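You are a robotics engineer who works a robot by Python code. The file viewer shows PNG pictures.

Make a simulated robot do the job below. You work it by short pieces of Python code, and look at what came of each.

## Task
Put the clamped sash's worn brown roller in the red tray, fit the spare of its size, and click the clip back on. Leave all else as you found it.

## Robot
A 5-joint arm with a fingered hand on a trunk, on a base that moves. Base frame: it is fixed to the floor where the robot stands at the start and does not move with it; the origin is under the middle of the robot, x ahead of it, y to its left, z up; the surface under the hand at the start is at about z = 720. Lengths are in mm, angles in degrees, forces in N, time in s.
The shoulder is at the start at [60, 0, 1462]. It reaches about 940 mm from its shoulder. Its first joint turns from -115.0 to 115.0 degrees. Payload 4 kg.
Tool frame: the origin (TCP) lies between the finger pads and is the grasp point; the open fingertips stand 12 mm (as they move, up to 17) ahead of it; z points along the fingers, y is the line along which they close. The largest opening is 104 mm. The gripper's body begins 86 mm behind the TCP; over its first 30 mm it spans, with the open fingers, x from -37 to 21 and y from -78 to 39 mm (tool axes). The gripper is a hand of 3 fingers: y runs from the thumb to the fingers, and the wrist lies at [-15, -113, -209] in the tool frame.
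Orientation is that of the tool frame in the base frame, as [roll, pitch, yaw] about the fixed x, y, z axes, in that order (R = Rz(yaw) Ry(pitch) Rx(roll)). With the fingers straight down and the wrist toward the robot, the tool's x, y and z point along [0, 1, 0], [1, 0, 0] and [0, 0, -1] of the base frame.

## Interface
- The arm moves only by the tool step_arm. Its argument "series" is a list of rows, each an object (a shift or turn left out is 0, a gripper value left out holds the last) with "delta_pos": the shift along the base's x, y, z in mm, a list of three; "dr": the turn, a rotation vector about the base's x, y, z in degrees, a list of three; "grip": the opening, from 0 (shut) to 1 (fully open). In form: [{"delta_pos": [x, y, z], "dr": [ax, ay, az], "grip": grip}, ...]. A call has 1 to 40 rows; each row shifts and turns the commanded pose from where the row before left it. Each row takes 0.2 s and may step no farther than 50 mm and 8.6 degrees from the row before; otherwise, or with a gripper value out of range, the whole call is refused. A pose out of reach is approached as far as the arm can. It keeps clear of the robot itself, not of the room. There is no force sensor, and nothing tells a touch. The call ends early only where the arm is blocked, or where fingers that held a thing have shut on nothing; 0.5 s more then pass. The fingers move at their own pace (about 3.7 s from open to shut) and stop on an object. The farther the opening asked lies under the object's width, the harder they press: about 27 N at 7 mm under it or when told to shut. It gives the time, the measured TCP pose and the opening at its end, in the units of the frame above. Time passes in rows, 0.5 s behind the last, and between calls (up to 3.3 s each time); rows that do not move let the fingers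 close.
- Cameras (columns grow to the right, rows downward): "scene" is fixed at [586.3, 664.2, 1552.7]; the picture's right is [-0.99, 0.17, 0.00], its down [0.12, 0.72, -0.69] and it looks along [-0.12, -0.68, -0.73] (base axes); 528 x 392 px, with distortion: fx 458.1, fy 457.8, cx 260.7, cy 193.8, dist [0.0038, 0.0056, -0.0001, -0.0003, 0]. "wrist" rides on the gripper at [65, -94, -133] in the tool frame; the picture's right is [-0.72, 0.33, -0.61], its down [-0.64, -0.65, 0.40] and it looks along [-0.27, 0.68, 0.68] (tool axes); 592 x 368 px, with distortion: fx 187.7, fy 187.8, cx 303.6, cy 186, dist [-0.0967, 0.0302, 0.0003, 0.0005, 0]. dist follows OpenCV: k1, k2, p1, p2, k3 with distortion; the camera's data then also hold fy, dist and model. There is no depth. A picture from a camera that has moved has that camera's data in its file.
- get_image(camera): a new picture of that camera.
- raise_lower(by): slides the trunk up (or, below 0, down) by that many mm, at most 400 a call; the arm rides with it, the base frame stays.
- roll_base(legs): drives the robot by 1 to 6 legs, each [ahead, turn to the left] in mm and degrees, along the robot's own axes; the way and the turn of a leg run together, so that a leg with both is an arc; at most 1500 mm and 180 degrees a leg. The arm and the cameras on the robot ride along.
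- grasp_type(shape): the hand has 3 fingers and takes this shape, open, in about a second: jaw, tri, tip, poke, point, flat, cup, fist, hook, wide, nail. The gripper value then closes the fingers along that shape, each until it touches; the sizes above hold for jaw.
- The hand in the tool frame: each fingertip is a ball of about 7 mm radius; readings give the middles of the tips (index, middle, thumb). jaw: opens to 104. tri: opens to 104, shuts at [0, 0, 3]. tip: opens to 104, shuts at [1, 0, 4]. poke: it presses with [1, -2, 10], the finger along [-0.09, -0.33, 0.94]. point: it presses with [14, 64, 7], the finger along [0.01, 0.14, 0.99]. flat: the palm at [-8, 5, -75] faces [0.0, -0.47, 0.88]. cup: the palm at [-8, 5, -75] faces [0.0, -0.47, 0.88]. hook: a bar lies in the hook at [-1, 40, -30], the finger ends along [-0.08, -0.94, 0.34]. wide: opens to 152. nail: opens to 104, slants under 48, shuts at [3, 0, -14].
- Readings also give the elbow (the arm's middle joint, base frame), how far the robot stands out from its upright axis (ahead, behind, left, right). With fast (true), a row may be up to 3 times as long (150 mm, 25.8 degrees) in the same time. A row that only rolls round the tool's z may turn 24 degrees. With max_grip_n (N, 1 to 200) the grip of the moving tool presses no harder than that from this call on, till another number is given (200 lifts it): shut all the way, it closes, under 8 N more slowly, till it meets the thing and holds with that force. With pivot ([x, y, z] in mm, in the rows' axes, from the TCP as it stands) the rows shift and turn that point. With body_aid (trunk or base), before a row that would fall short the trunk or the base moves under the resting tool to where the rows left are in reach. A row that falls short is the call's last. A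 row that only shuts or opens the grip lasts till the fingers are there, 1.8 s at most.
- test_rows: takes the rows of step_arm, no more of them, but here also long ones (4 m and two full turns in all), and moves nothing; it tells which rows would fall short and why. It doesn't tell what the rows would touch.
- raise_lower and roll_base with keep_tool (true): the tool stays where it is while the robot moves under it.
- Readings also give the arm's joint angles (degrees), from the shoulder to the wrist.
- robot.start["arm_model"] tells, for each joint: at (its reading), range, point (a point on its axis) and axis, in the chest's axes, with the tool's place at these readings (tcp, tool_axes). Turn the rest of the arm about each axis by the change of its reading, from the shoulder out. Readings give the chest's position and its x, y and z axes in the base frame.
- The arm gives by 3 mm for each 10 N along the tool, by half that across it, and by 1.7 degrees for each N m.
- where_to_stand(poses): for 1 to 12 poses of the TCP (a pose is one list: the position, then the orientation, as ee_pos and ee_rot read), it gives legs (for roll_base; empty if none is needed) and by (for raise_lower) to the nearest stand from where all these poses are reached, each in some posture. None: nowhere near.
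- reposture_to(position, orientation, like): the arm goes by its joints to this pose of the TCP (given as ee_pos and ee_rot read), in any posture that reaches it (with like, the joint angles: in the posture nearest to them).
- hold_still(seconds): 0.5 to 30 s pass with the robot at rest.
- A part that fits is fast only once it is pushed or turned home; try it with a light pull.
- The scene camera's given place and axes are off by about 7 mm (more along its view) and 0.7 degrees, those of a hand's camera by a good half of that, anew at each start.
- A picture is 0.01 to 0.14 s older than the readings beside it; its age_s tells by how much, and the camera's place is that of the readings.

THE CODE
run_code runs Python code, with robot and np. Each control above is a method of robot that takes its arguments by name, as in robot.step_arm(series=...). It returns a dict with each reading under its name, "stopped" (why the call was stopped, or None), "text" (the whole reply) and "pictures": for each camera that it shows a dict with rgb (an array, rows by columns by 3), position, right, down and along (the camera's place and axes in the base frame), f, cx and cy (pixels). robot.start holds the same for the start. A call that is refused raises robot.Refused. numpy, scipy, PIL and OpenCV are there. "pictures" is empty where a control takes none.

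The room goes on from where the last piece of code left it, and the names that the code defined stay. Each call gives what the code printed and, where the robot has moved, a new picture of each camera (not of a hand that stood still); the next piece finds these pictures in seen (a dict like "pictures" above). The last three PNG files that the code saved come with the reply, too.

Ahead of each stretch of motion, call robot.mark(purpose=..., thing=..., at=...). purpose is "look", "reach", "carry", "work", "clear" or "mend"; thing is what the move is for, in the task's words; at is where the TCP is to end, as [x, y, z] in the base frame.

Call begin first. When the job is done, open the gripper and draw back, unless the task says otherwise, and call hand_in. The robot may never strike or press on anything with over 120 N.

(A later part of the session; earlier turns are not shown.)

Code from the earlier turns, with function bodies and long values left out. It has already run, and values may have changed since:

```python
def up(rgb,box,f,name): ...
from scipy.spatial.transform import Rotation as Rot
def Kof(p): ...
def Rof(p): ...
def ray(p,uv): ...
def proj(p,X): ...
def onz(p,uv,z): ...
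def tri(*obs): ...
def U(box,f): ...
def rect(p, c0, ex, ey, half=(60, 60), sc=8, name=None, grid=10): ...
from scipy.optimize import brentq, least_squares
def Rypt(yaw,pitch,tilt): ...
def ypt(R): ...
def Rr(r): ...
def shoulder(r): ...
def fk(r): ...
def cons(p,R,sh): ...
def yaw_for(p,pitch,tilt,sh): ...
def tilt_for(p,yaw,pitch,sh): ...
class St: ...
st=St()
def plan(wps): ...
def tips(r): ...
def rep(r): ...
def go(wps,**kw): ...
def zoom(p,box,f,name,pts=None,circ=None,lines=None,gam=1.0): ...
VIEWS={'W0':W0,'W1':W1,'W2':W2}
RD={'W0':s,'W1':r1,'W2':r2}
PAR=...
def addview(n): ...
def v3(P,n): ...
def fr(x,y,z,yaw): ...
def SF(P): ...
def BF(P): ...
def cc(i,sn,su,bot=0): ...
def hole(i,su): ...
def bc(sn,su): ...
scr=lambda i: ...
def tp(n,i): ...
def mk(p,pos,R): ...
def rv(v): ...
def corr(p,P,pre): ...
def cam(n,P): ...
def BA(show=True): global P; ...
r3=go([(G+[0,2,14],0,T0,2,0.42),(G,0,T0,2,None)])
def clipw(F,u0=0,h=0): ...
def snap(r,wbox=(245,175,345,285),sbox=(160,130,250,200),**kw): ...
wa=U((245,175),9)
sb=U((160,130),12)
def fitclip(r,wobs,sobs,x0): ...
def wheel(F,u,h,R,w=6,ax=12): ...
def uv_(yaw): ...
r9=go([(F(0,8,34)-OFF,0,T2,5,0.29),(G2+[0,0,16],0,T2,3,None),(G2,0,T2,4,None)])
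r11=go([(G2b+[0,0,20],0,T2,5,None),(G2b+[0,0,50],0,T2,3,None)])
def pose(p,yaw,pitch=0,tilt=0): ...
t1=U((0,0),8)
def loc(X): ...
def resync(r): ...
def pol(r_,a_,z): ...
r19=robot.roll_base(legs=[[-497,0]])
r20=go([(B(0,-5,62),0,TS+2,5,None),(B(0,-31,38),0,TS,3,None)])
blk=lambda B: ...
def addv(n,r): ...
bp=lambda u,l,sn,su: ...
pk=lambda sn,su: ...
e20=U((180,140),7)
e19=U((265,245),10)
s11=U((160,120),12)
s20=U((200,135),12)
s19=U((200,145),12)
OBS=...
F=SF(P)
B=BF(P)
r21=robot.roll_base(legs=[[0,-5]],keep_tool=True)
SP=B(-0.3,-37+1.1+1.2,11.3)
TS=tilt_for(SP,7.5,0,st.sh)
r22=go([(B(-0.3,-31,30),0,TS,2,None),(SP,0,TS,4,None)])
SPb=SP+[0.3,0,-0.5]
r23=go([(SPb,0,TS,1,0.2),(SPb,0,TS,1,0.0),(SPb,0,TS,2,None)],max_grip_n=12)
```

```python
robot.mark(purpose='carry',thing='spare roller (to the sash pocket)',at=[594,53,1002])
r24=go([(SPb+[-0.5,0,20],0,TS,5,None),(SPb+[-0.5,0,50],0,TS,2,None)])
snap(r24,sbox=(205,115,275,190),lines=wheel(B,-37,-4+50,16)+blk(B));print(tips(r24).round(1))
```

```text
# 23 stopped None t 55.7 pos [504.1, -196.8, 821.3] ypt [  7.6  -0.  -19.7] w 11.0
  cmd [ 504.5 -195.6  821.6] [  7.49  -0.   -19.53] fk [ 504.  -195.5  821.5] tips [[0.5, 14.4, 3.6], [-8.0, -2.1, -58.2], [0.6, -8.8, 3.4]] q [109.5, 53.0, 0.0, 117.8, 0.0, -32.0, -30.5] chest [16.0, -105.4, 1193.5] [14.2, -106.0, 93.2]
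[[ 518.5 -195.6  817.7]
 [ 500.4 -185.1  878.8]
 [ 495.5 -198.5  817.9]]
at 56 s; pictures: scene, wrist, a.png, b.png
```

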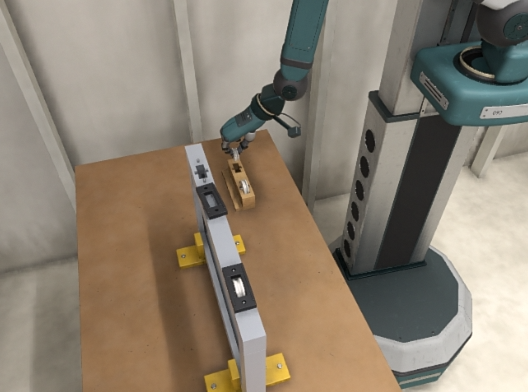

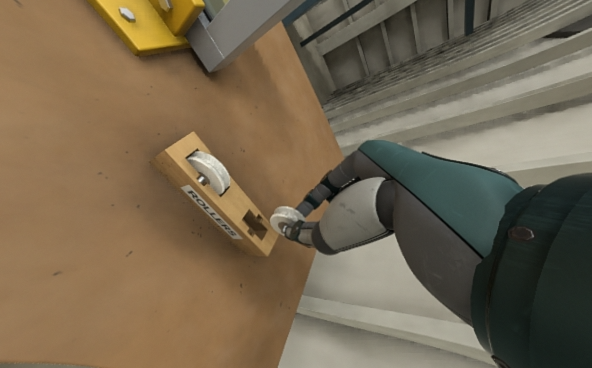

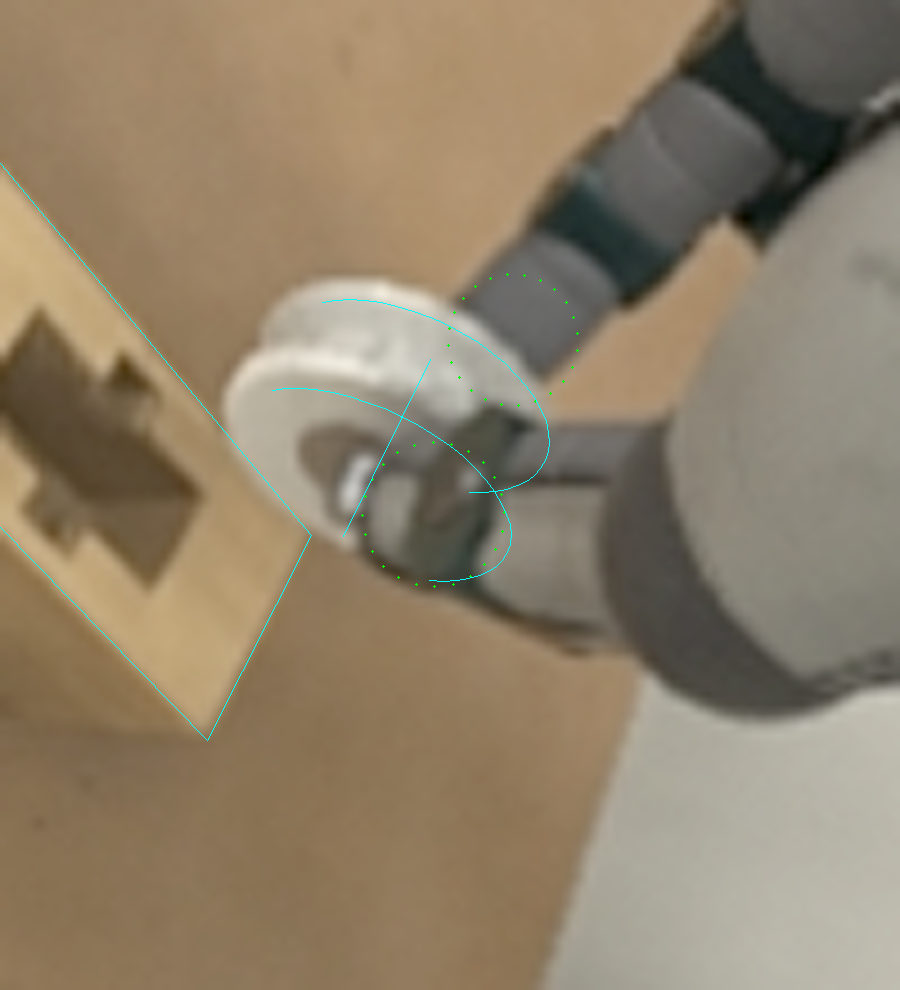

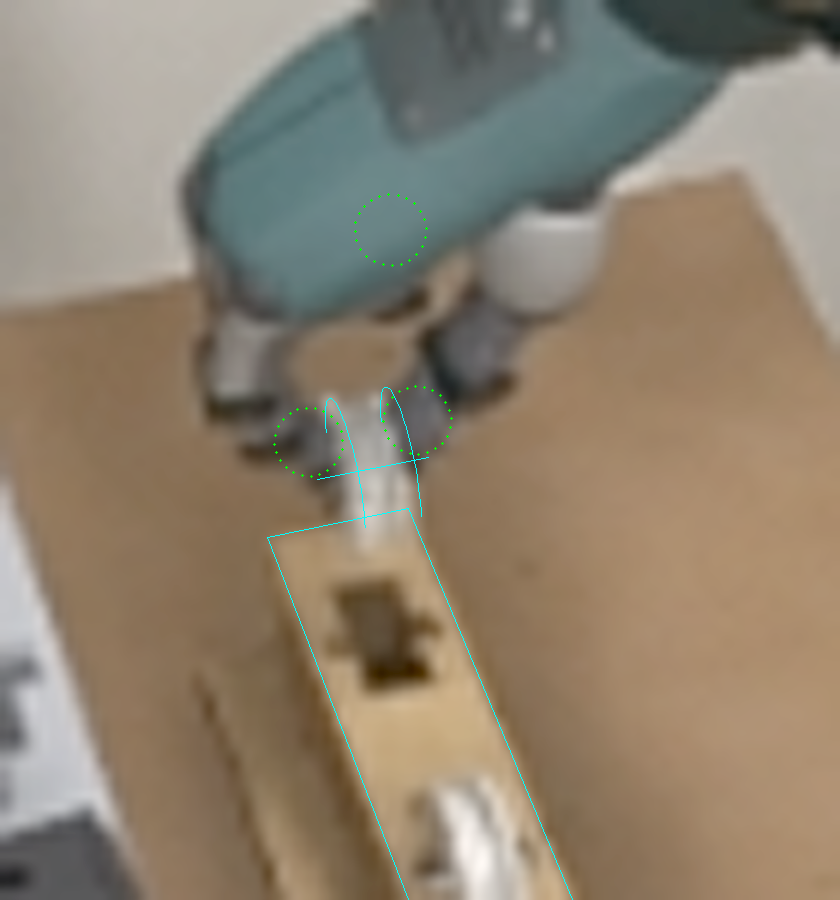

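```python
TP=tilt_for(F(0,3,4),P['yaw'],0,st.sh);print(TP)
wps=[(F(-115,-215,-90),0,-17,3,None),(F(-95,-160,10),0,-12,4,None),(F(-60,-95,52),0,-7,3,None),(F(-15,-20,54),0,TP-1,3,None),(F(-1.5,2,36),0,TP,3,None)]
t=robot.test_rows(series=plan(wps+[(F(0,2,2),0,TP,2,None),(F(0,84,40),0,TP,3,None)])[0])['text'];print(t)
if t.startswith('every'):
    r25=go(wps);snap(r25,sbox=(165,125,240,195));print(tips(r25).round(1))
```

```text
0.7332112630158586
every row is in reach
fingertips at the last pose, as now bent (base frame): [[597.0, 141.0, 1035.0], [582.0, 127.0, 1097.0], [574.0, 134.0, 1036.0]]
# 24 stopped None t 59.4 pos [590.3, 52.8, 1034.9] ypt [ 7.4 -0.1  0.7] w 13.7
  cmd [ 591.9   55.2 1034.5] [ 7.35 -0.    0.73] fk [ 591.8   55.7 1035.4] tips [[1.2, 13.6, 3.2], [-8.0, -2.1, -58.2], [0.6, -8.8, 3.4]] q [84.7, 29.3, 0.0, 106.2, 0.0, 7.5, 1.2] chest [15.8, -105.4, 1193.6] [14.2, -106.0, 93.2]
[[ 603.6   55.8 1031.7]
 [ 589.4   43.9 1093. ]
 [ 581.5   52.3 1031.5]]
at 59 s; pictures: scene, wrist, a.png, b.png
```

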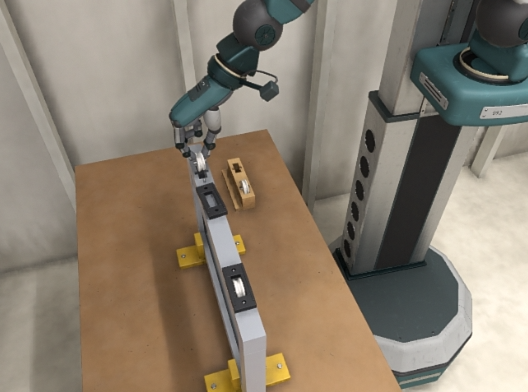

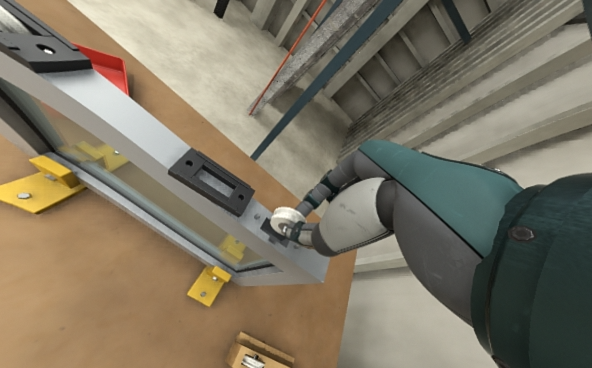

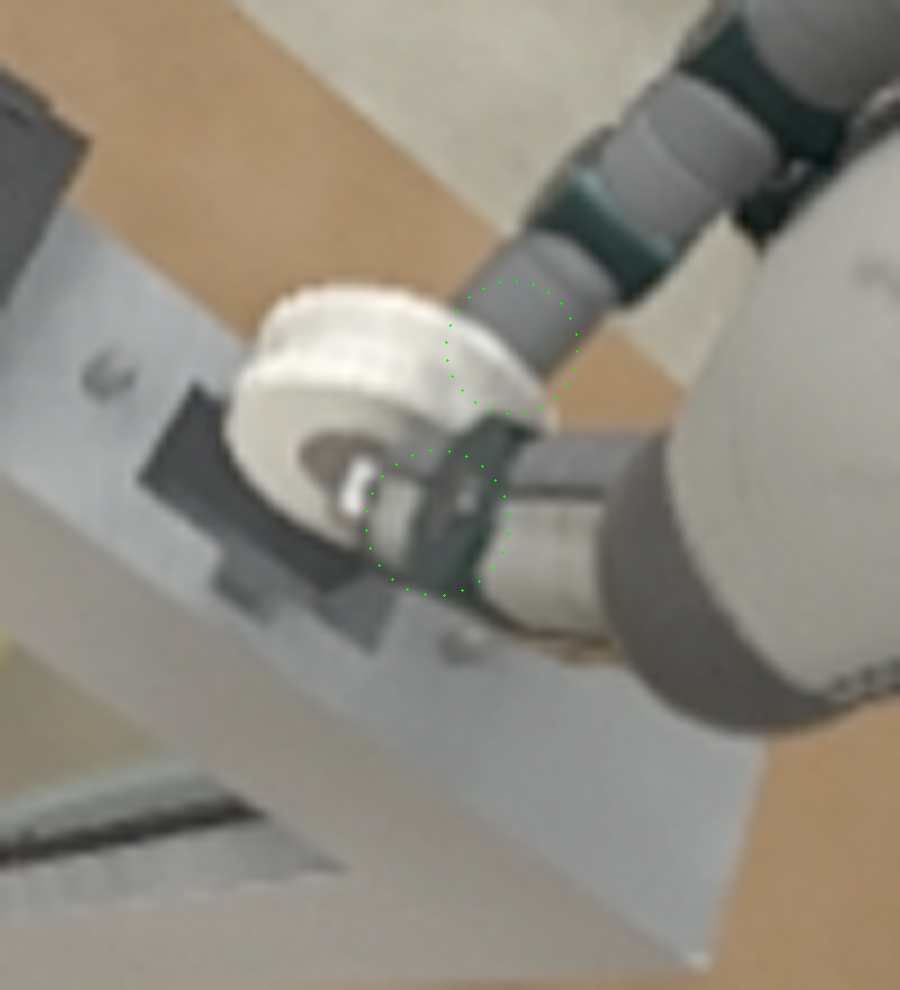

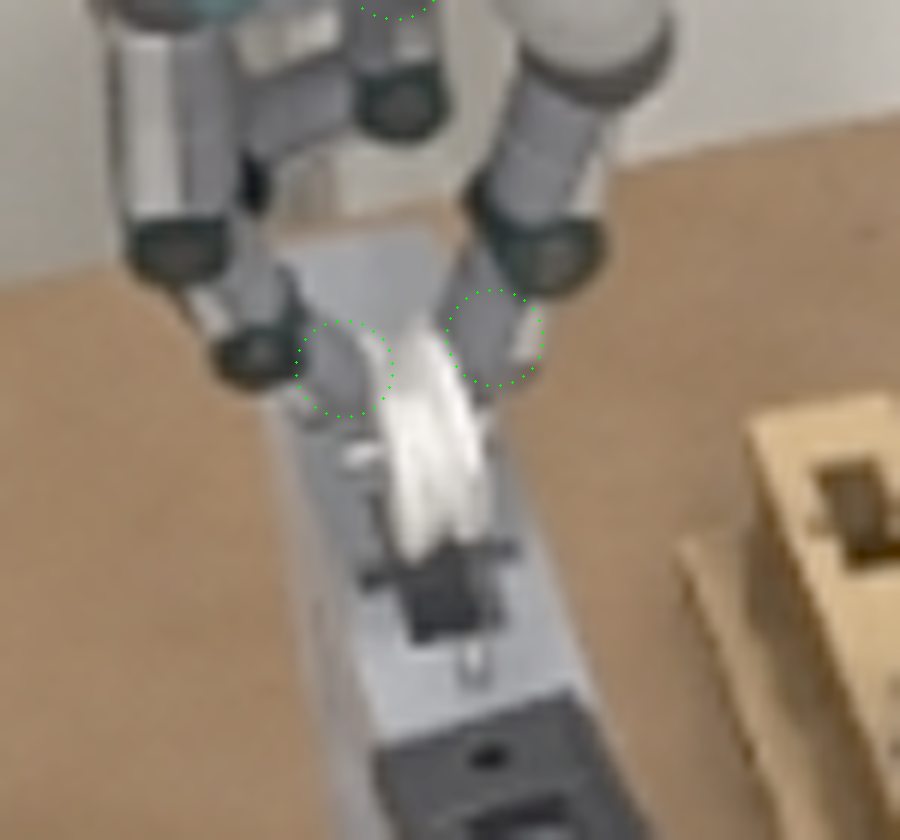

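```python
zoom(r25['W'],(250,198,314,256),16,'a.png');zoom(r25['S'],(184,144,220,186),24,'b.png');zoom(r11['S'],(184,138,220,186),22,'c.png');
```

```text
at 59 s; pictures: a.png, b.png, c.png
```

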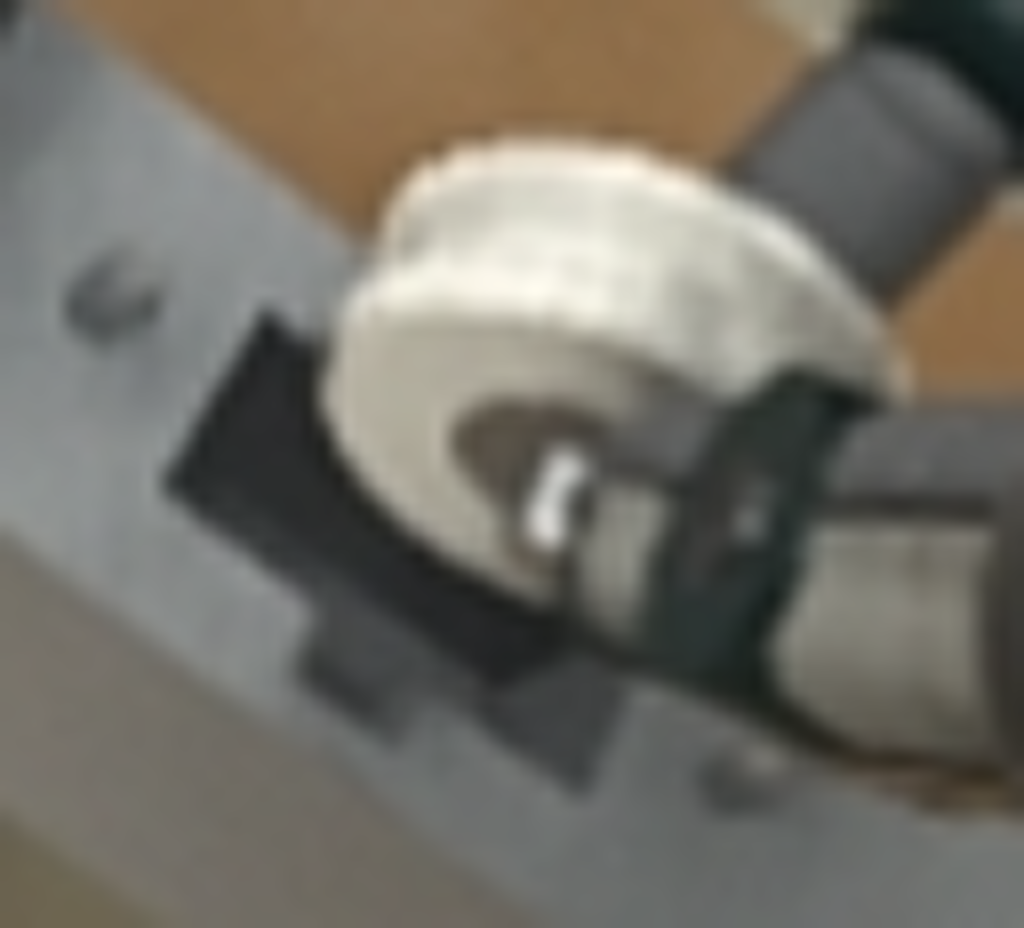

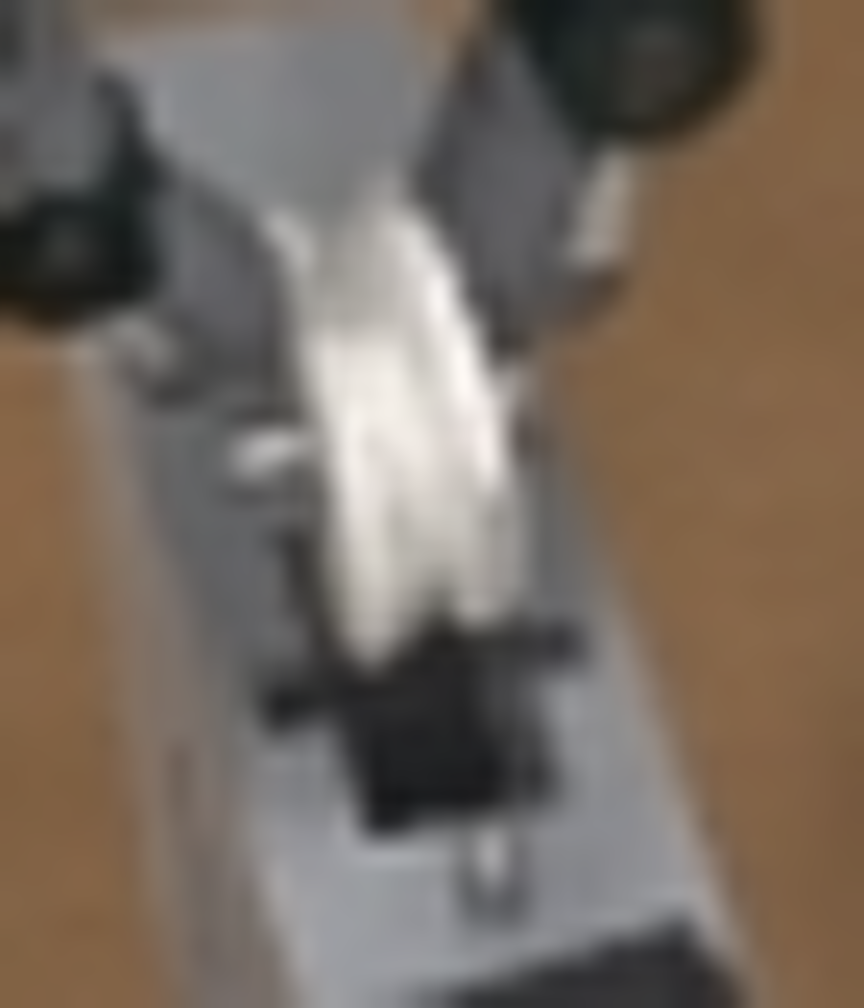

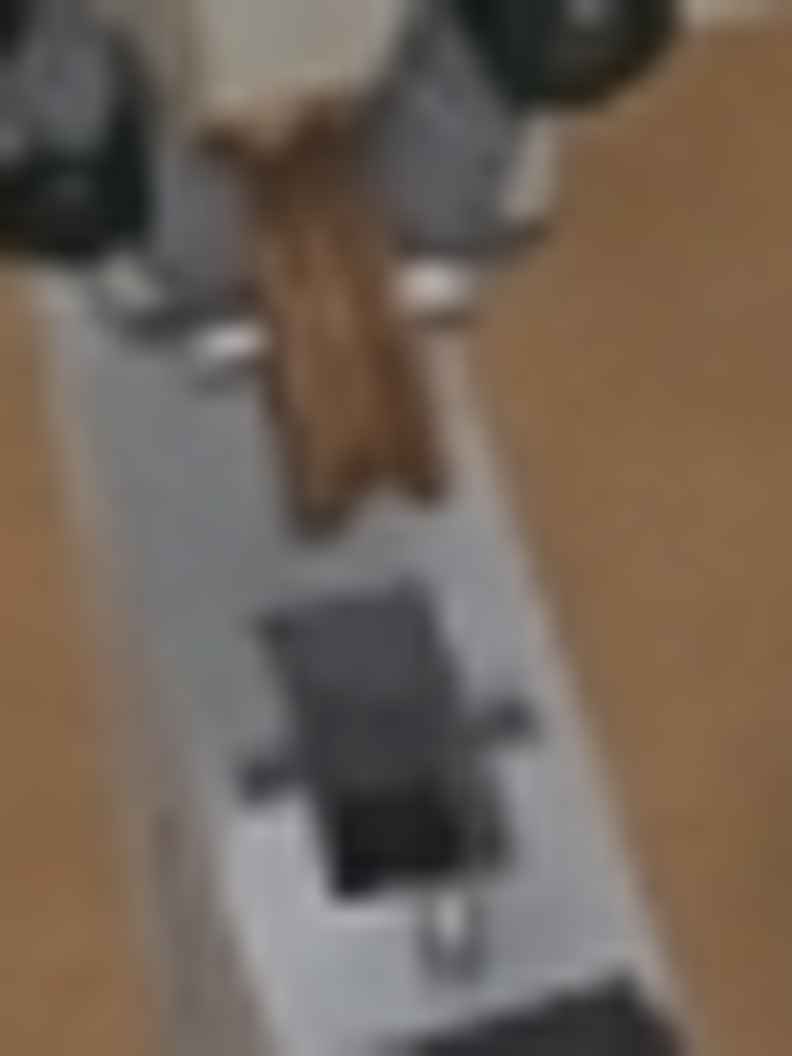

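```python
def reloc(r,obs):
    cw=corr(r['W'],P,'w');e=np.array(r['ee_pos']);d0=(fk(r)[0]-e)*.6
    def cm(x): M=rv(x[3:]);return mk(cw,e+x[:3]+M@(cw['position']-e),M@Rof(cw))
    so=least_squares(lambda x:np.concatenate([(proj(cm(x),X)[0]-uv)/w for X,uv,w in obs]+[(x[:3]-d0)/.7,x[3:]/.12]),np.zeros(6))
    print('tcp by sight',(e+so.x[:3]).round(1),'loc',loc(e+so.x[:3]),'minus cmd',(e+so.x[:3]-r['cmd'][0]).round(1),'res',so.fun.round(1));return cm(so.x)
def fitwheel(cw,cs,Wn,Wf,Sn,Sf,x0):
    t=np.linspace(0,2*np.pi,720)
    def circ(x,sg):
        M=Rot.from_euler('ZY',[x[5],-x[6]],degrees=True).as_matrix()
        L=np.stack([np.full_like(t,sg*x[4]),x[3]*np.cos(t),x[3]*np.sin(t)],1)@M.T+x[:3]
        return F(L[:,0],L[:,1],L[:,2]).T
    def d(cam_,C,pts):
        uv=proj(cam_,C);o=[]
        for q in pts:
            i=np.argmin(((uv[:-1]-q)**2).sum(1));tn=uv[i+1]-uv[i];tn/=np.linalg.norm(tn);o.append(tn[0]*(q[1]-uv[i,1])-tn[1]*(q[0]-uv[i,0]))
        return np.array(o)
    f=lambda x:np.concatenate([d(cw,circ(x,-1),Wn)/.3,d(cw,circ(x,1),Wf)/.3,d(cs,circ(x,-1),Sn)/.3,d(cs,circ(x,1),Sf)/.3,[(x[3]-16)/1,(x[4]-6)/.5,x[5]/4,x[6]/4]])
    so=least_squares(f,x0,diff_step=None,loss='soft_l1');sd=np.sqrt(np.diag(np.linalg.inv(so.jac.T@so.jac)))
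    print('n,u,h,R,w,yaw,pitch',so.x.round(2),sd.round(2),'rms',np.sqrt((so.fun**2).mean()).round(2));return so.x,[circ(so.x,-1)[::12],circ(so.x,1)[::12]]
z25=U((250,198),16);y25=U((184,144),24);y11=U((184,138),22)
cw25=reloc(r25,[(pk(1,1)(P),z25(265,305),.3),(pk(-1,1)(P),z25(158,487),.3),(pk(-1,-1)(P),z25(588,802),.3)])
cs=cam('S',P)
xw,Lw=fitwheel(cw25,cs,[z25(*q) for q in[(322,390),(345,470),(400,540),(470,582),(540,607),(360,318),(450,312),(550,325),(640,352)]],
 [z25(*q) for q in[(385,235),(420,172),(480,146),(560,138),(650,157),(750,203),(830,265),(885,325),(912,385)]],
 [y25(*q) for q in[(395,180),(460,280),(500,400),(525,520),(510,622)]],[y25(*q) for q in[(262,208),(298,340),(322,480),(358,668)]],[0,0,22,16,6,0,0])
cw11=reloc(r11,[(pk(1,1)(P),wa(111,406),.3),(pk(-1,1)(P),wa(49,501),.3),(pk(-1,-1)(P),wa(271,673),.3)])
x11,L11=fitwheel(cw11,cs,[wa(*q) for q in[(246,460),(262,510),(300,550),(345,573),(290,422),(340,418),(400,430)]],[wa(*q) for q in[(280,375),(320,335),(380,324),(440,338),(500,368),(545,408),(563,438)]],
 [y11(*q) for q in[(345,92),(447,500)]],[y11(*q) for q in[(195,130),(305,542)]],[0,0,37,16,6,0,0])
pkl=[[pk(n,u)(P) for n,u in[(1,1),(1,-1),(-1,-1),(-1,1),(1,1)]]]
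zoom(cw25,(250,198,314,256),16,'a.png',lines=Lw+pkl);zoom(corr(r25['S'],P,'s'),(184,144,220,186),24,'b.png',lines=Lw+pkl);
rect(cw25,F(0,0,-8),*uv_(P['yaw']),(40,20),12,'c.png');
```

```text
tcp by sight [ 590.6   53.1 1034.7] loc [-3.1  0.  36.2] minus cmd [-1.3 -2.2  0.2] res [ 0.7  1.3  0.8  0.3 -1.3 -0.6 -0.9 -2.1 -0.7 -0.2  0.1 -0. ]
n,u,h,R,w,yaw,pitch [ 0.96  4.03 19.58 17.13  6.15  2.65 -0.18] [0.23 0.25 0.34 0.21 0.13 0.95 0.62] rms 1.03
tcp by sight [ 592.4   54.  1050.2] loc [-1.2  0.8 51.7] minus cmd [-0.6  1.2 -1.2] res [-0.2  0.2  0.1  0.4 -0.3 -0.4 -0.5  0.3 -0.6  0.1  0.1  0.1]
n,u,h,R,w,yaw,pitch [ 0.23 -1.16 36.07 16.55  5.93  3.   -1.94] [0.38 0.37 0.55 0.27 0.16 1.33 1.02] rms 0.74
at 59 s; pictures: a.png, b.png, c.png
```

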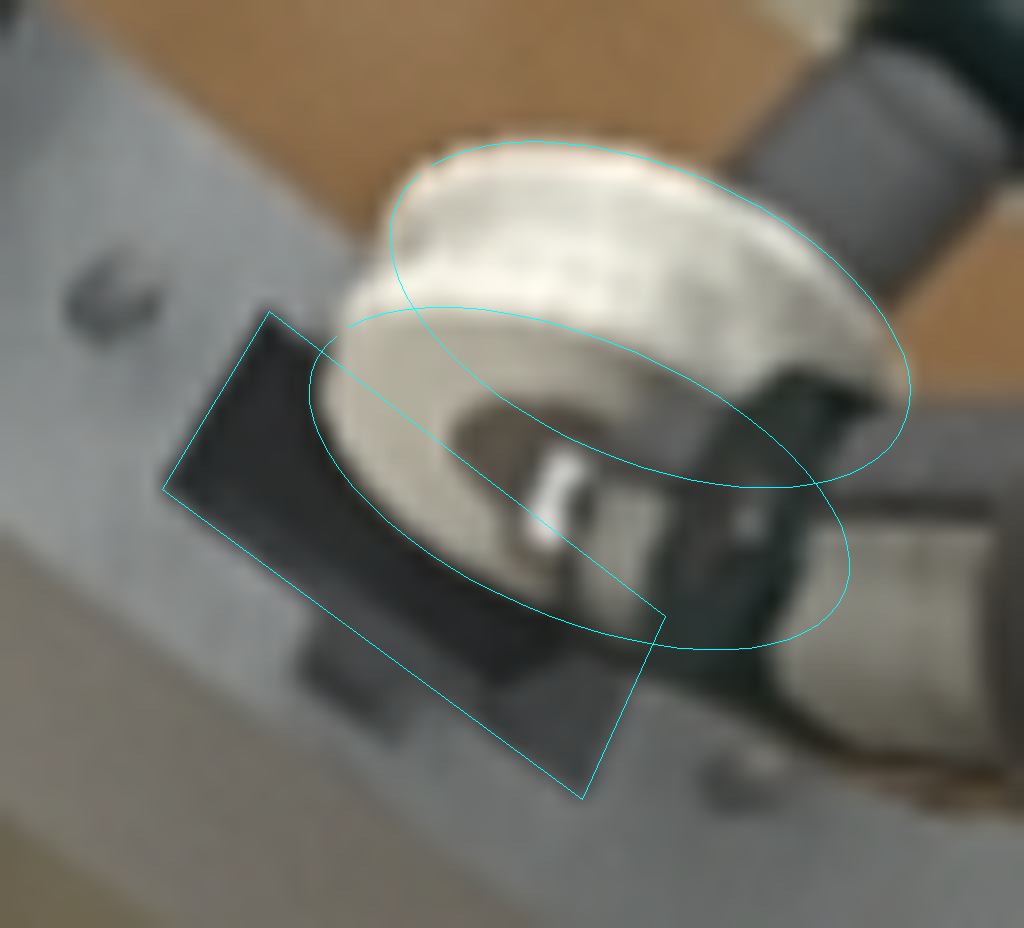

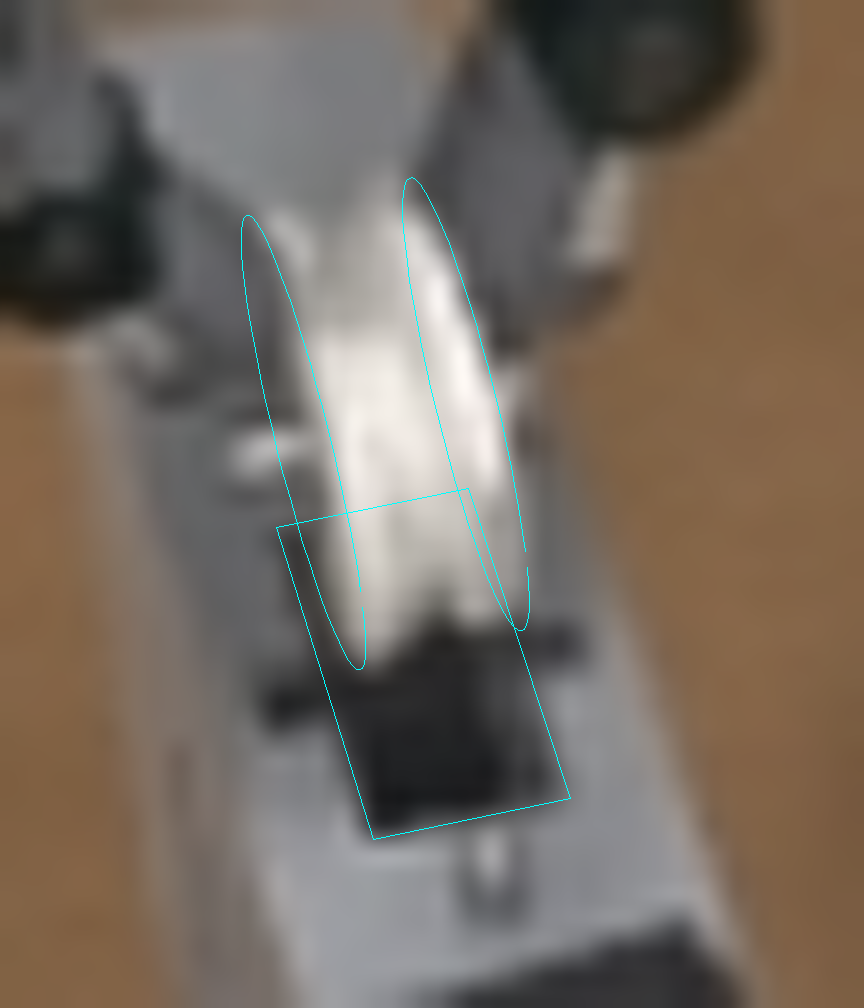

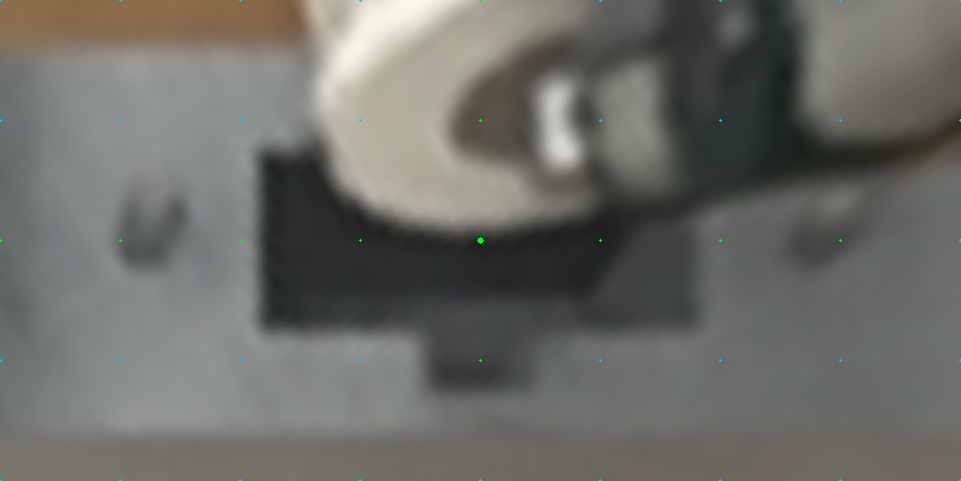

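```python
dv=lambda n,u,h:F(n,u,h)-F(0,0,0)
r26=go([(st.p+dv(-0.5,-4.8,-7),0,TP,2,None),(st.p+dv(-0.5,-4.8,-10),0,TP,1,None)])
snap(r26);zoom(r26['W'],(250,198,314,256),16,'a.png');zoom(r26['S'],(184,144,220,186),24,'b.png');
```

```text
# 25 stopped None t 60.4 pos [592.5, 49.5, 1024.7] ypt [ 7.  -0.1  0.7] w 13.7
  cmd [ 592.1   50.4 1024.5] [ 6.88 -0.    0.73] fk [ 591.4   50.5 1023.9] tips [[1.2, 13.6, 3.2], [-8.0, -2.1, -58.2], [0.6, -8.8, 3.4]] q [85.2, 30.4, 0.0, 106.6, 0.0, 6.2, 1.2] chest [16.0, -105.3, 1193.6] [14.2, -106.0, 93.2]
at 60 s; pictures: scene, wrist, a.png, b.png
```

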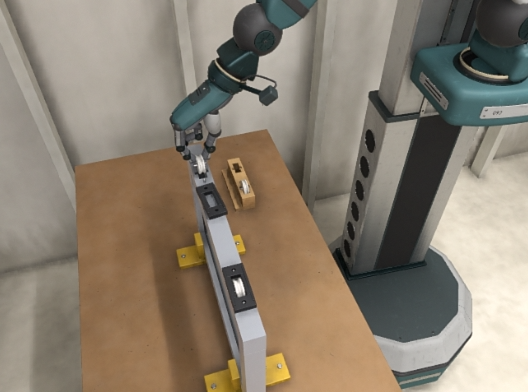

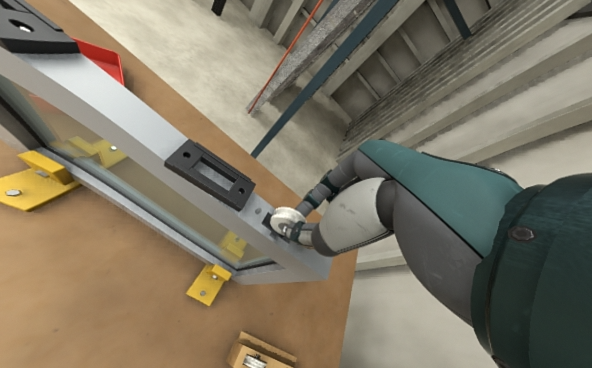

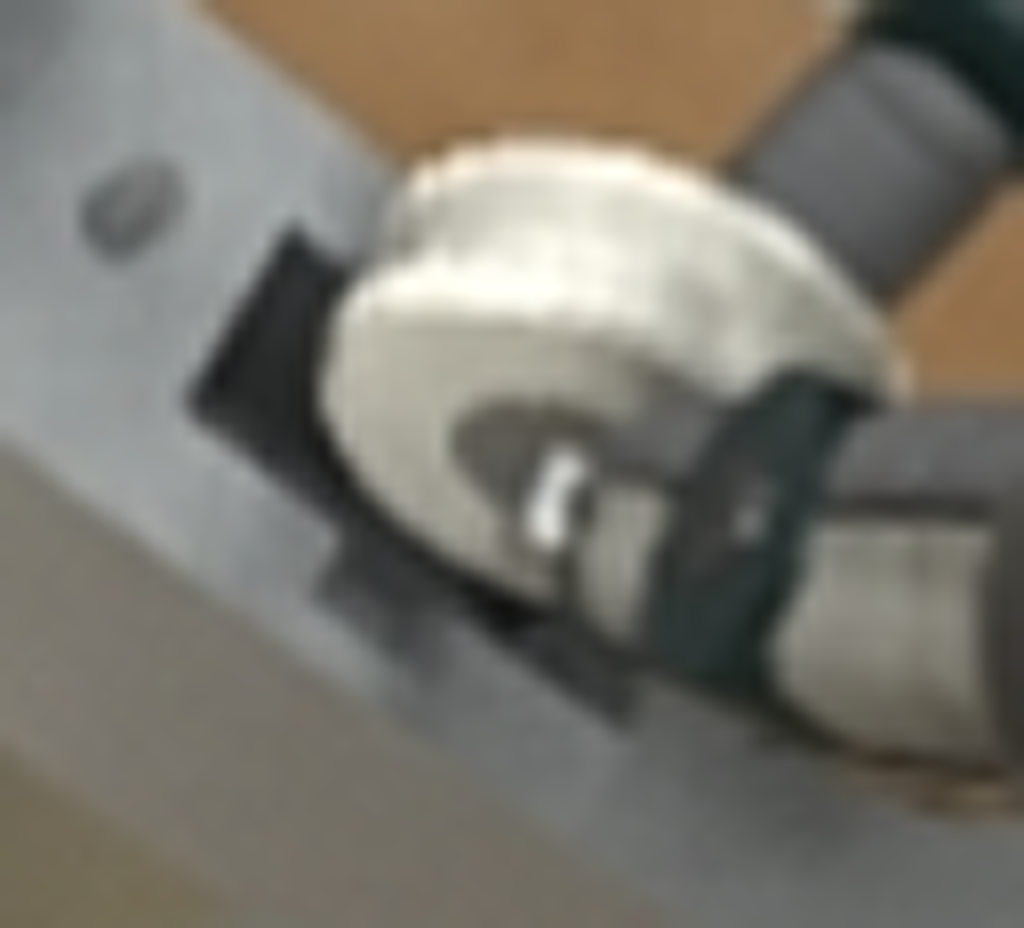

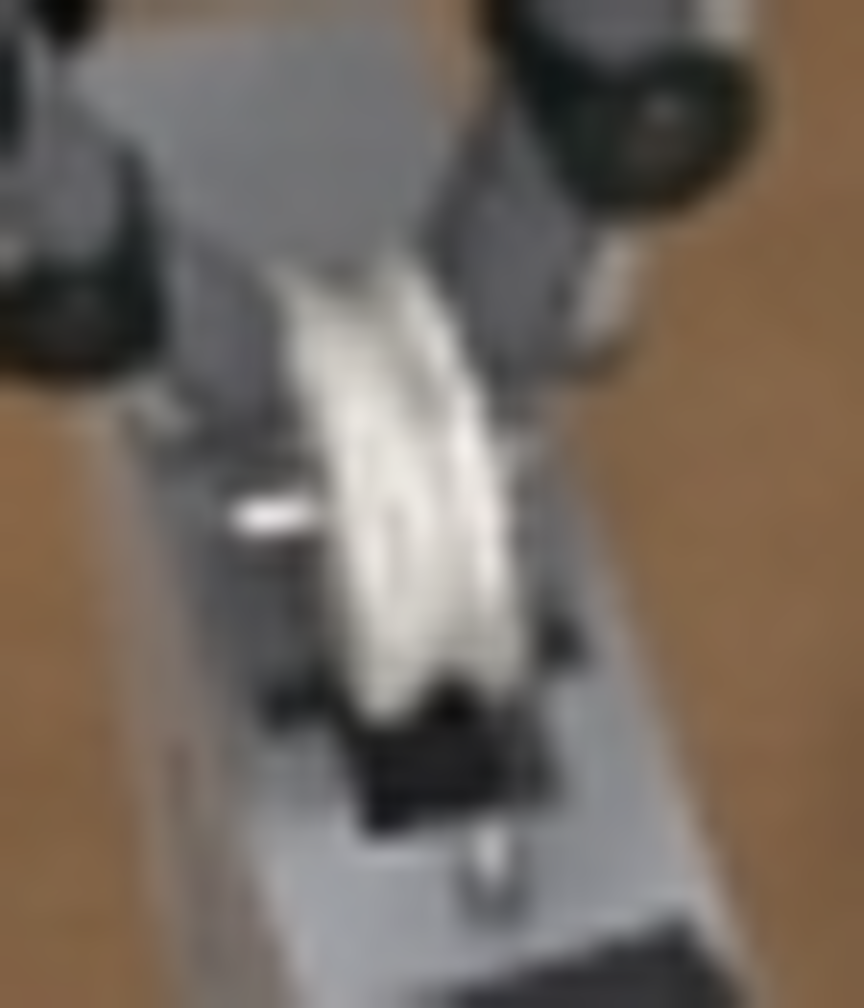

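```python
cw26=reloc(r26,[(pk(1,1)(P),z25(295,222),.3),(pk(-1,1)(P),z25(180,406),.3),(pk(-1,-1)(P),z25(625,735),.3)])
Wn=[z25(*q) for q in[(320,390),(343,470),(400,540),(470,582),(540,607),(360,318),(450,312),(550,325),(640,352)]]
Wf=[z25(*q) for q in[(385,235),(420,172),(480,146),(560,138),(650,157),(750,203),(830,265),(885,325),(912,385)]]
xw,Lw=fitwheel(cw26,cs,Wn,Wf,[y25(*q) for q in[(400,245),(465,340),(500,440),(518,560),(528,660),(515,700)]],[y25(*q) for q in[(268,268),(305,400),(335,560),(368,728)]],[0,0,10,16,6,0,0])
zoom(corr(r26['S'],P,'s'),(184,144,220,186),24,'b.png',lines=wheel(F,0,xw[2],16.5)+pkl);
```

```text
tcp by sight [ 592.9   49.9 1024.5] loc [-1.2 -3.4 26. ] minus cmd [ 0.9 -0.5  0. ] res [-0.3  0.6  1.1  0.1 -0.4 -1.   1.5 -0.3  0.4 -0.  -0.1  0.1]
n,u,h,R,w,yaw,pitch [ 0.72 -0.45  8.91 17.35  6.15  1.99  0.41] [0.25 0.24 0.38 0.21 0.12 0.84 0.59] rms 1.01
at 60 s; pictures: b.png
```

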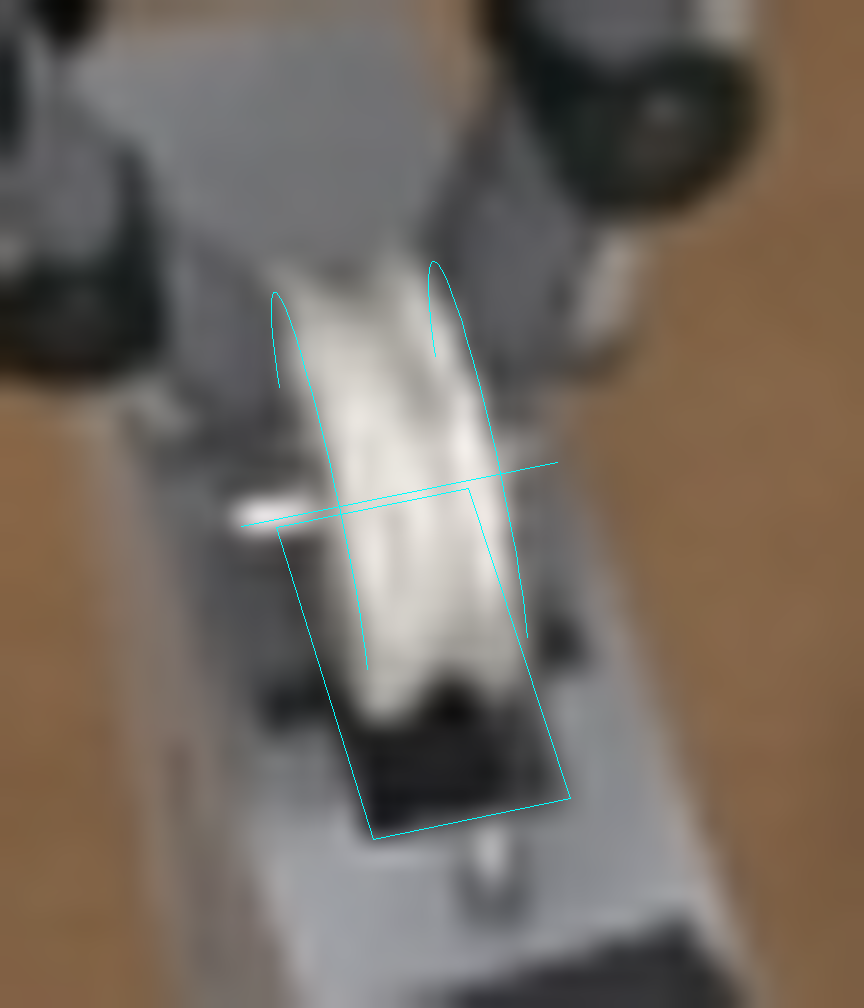

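```python
robot.mark(purpose='work',thing='spare roller (seat it in the pocket)',at=[592,50,1002])
r27=go([(st.p+dv(-0.6,0.2,-1),0,TP,1,None),(st.p+dv(-0.6,0.2,-22.5),0,TP,8,None)])
snap(r27);zoom(r27['W'],(250,192,314,250),16,'a.png');zoom(corr(r27['S'],P,'s'),(184,144,220,186),24,'b.png',lines=wheel(F,0,-12.5,16.5)+pkl);
```

```text
# 26 stopped None t 62.5 pos [593.0, 50.4, 1002.4] ypt [ 7.  -0.1  0.7] w 13.8
  cmd [ 591.4   50.5 1002. ] [ 6.9  -0.    0.73] fk [ 591.3   50.3 1001.7] tips [[1.2, 13.6, 3.2], [-8.0, -2.1, -58.2], [0.6, -8.8, 3.4]] q [85.2, 32.9, 0.0, 107.0, 0.0, 3.2, 1.2] chest [15.9, -105.4, 1193.6] [14.2, -106.0, 93.2]
at 63 s; pictures: scene, wrist, a.png, b.png
```

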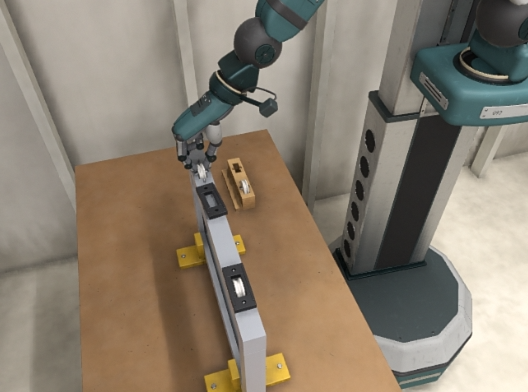

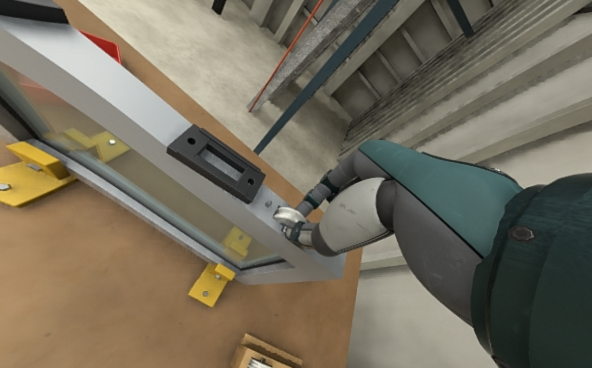

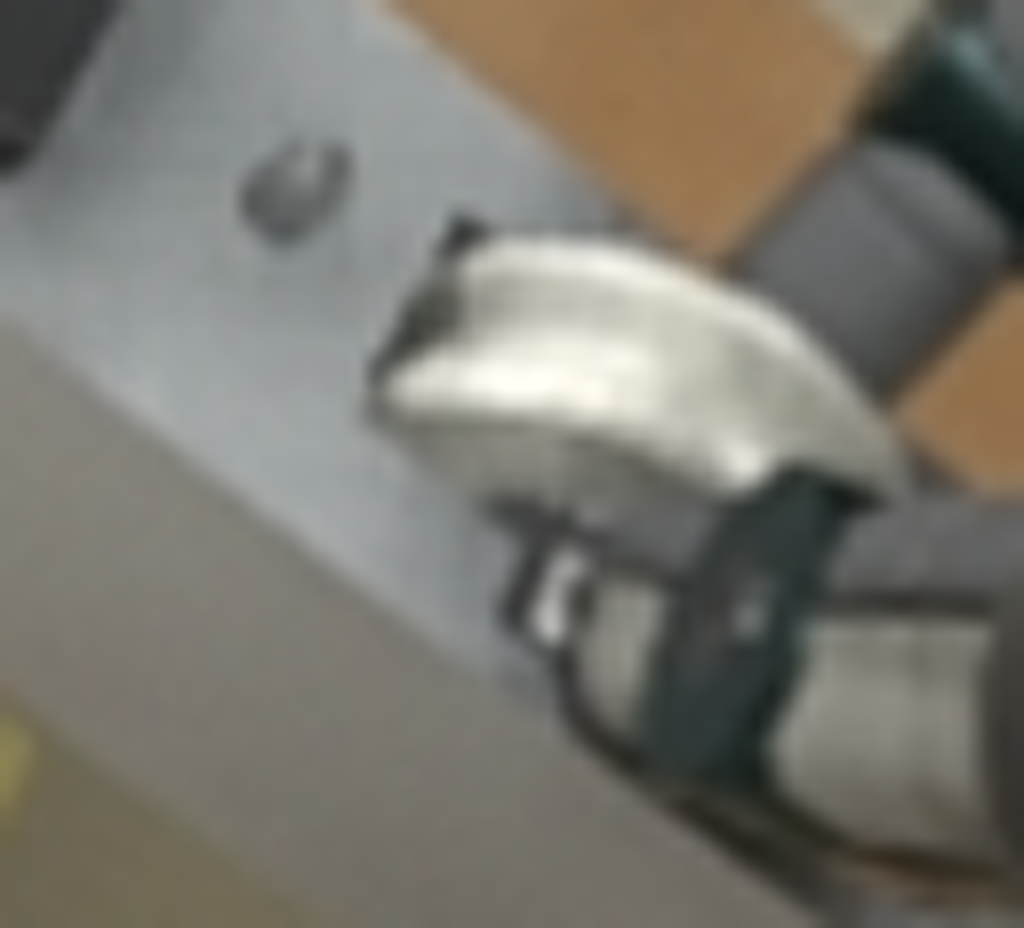

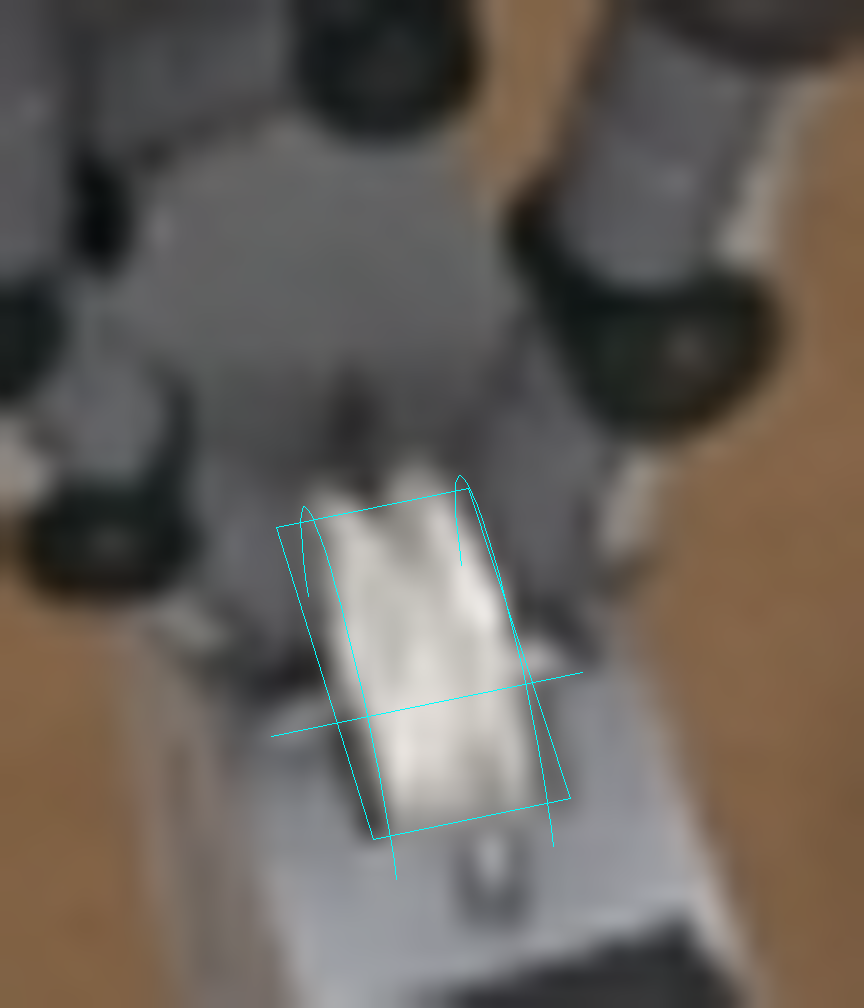

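```python
pb=st.p+[0,0,-1.5]
r28=go([(pb,0,TP,2,None)])
robot.mark(purpose='clear',thing='spare roller',at=[float(x) for x in F(0,20,36).round()])
r29=go([(pb+[0,0,.8],0,TP,1,0.2),(pb+[0,0,.8],0,TP,1,0.3),(pb+[0,0,18],0,TP,2,None),(F(0,20,36),0,TP,2,None)])
robot.mark(purpose='reach',thing='clip',at=[583,135,999])
r30=robot.grasp_type(shape='jaw');r30['cmd']=(st.p.copy(),st.R.copy());rep(r30)
snap(r30);zoom(r30['W'],(180,150,310,270),8,'a.png',gam=.7);zoom(corr(r30['S'],P,'s'),(180,150,240,225),14,'b.png',gam=.7);
```

```text
# 27 stopped None t 63.4 pos [592.8, 50.4, 1002.5] ypt [ 7.  -0.1  0.7] w 12.8
  cmd [ 591.4   50.5 1000.5] [ 6.9  -0.    0.73] fk [ 591.    50.4 1001.9] tips [[0.7, 14.5, 3.6], [-8.0, -2.1, -58.2], [0.6, -8.8, 3.4]] q [85.2, 32.9, 0.0, 107.0, 0.0, 3.2, 1.2] chest [15.6, -105.4, 1193.6] [14.2, -106.0, 93.2]
# 28 stopped None t 65.9 pos [591.3, 72.6, 1034.8] ypt [ 8.9 -0.   0.8] w 30.8
  cmd [ 591.1   73.3 1034.5] [ 9.09 -0.    0.73] fk [ 590.3   72.1 1034.5] tips [[-0.1, 22.5, 4.2], [-8.3, -4.1, -47.1], [-0.6, -24.9, 2.5]] q [83.1, 29.6, 0.0, 105.8, 0.0, 7.7, 1.3] chest [15.9, -105.4, 1193.5] [14.2, -106.0, 93.2]
# 29 stopped None t 66.8 pos [591.2, 73.1, 1034.6] ypt [ 8.9 -0.   0.8] w 93.6
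  cmd [ 591.1   73.3 1034.5] [ 9.09 -0.    0.73] fk [ 590.5   73.3 1034.7] tips [[5.6, 58.3, 3.7], [-11.2, 51.6, 3.5], [0.6, -58.1, 1.7]] q [83.0, 29.6, 0.0, 105.8, 0.0, 7.6, 1.3] chest [15.9, -105.3, 1193.5] [14.2, -106.0, 93.2]
at 67 s; pictures: scene, wrist, a.png, b.png
```

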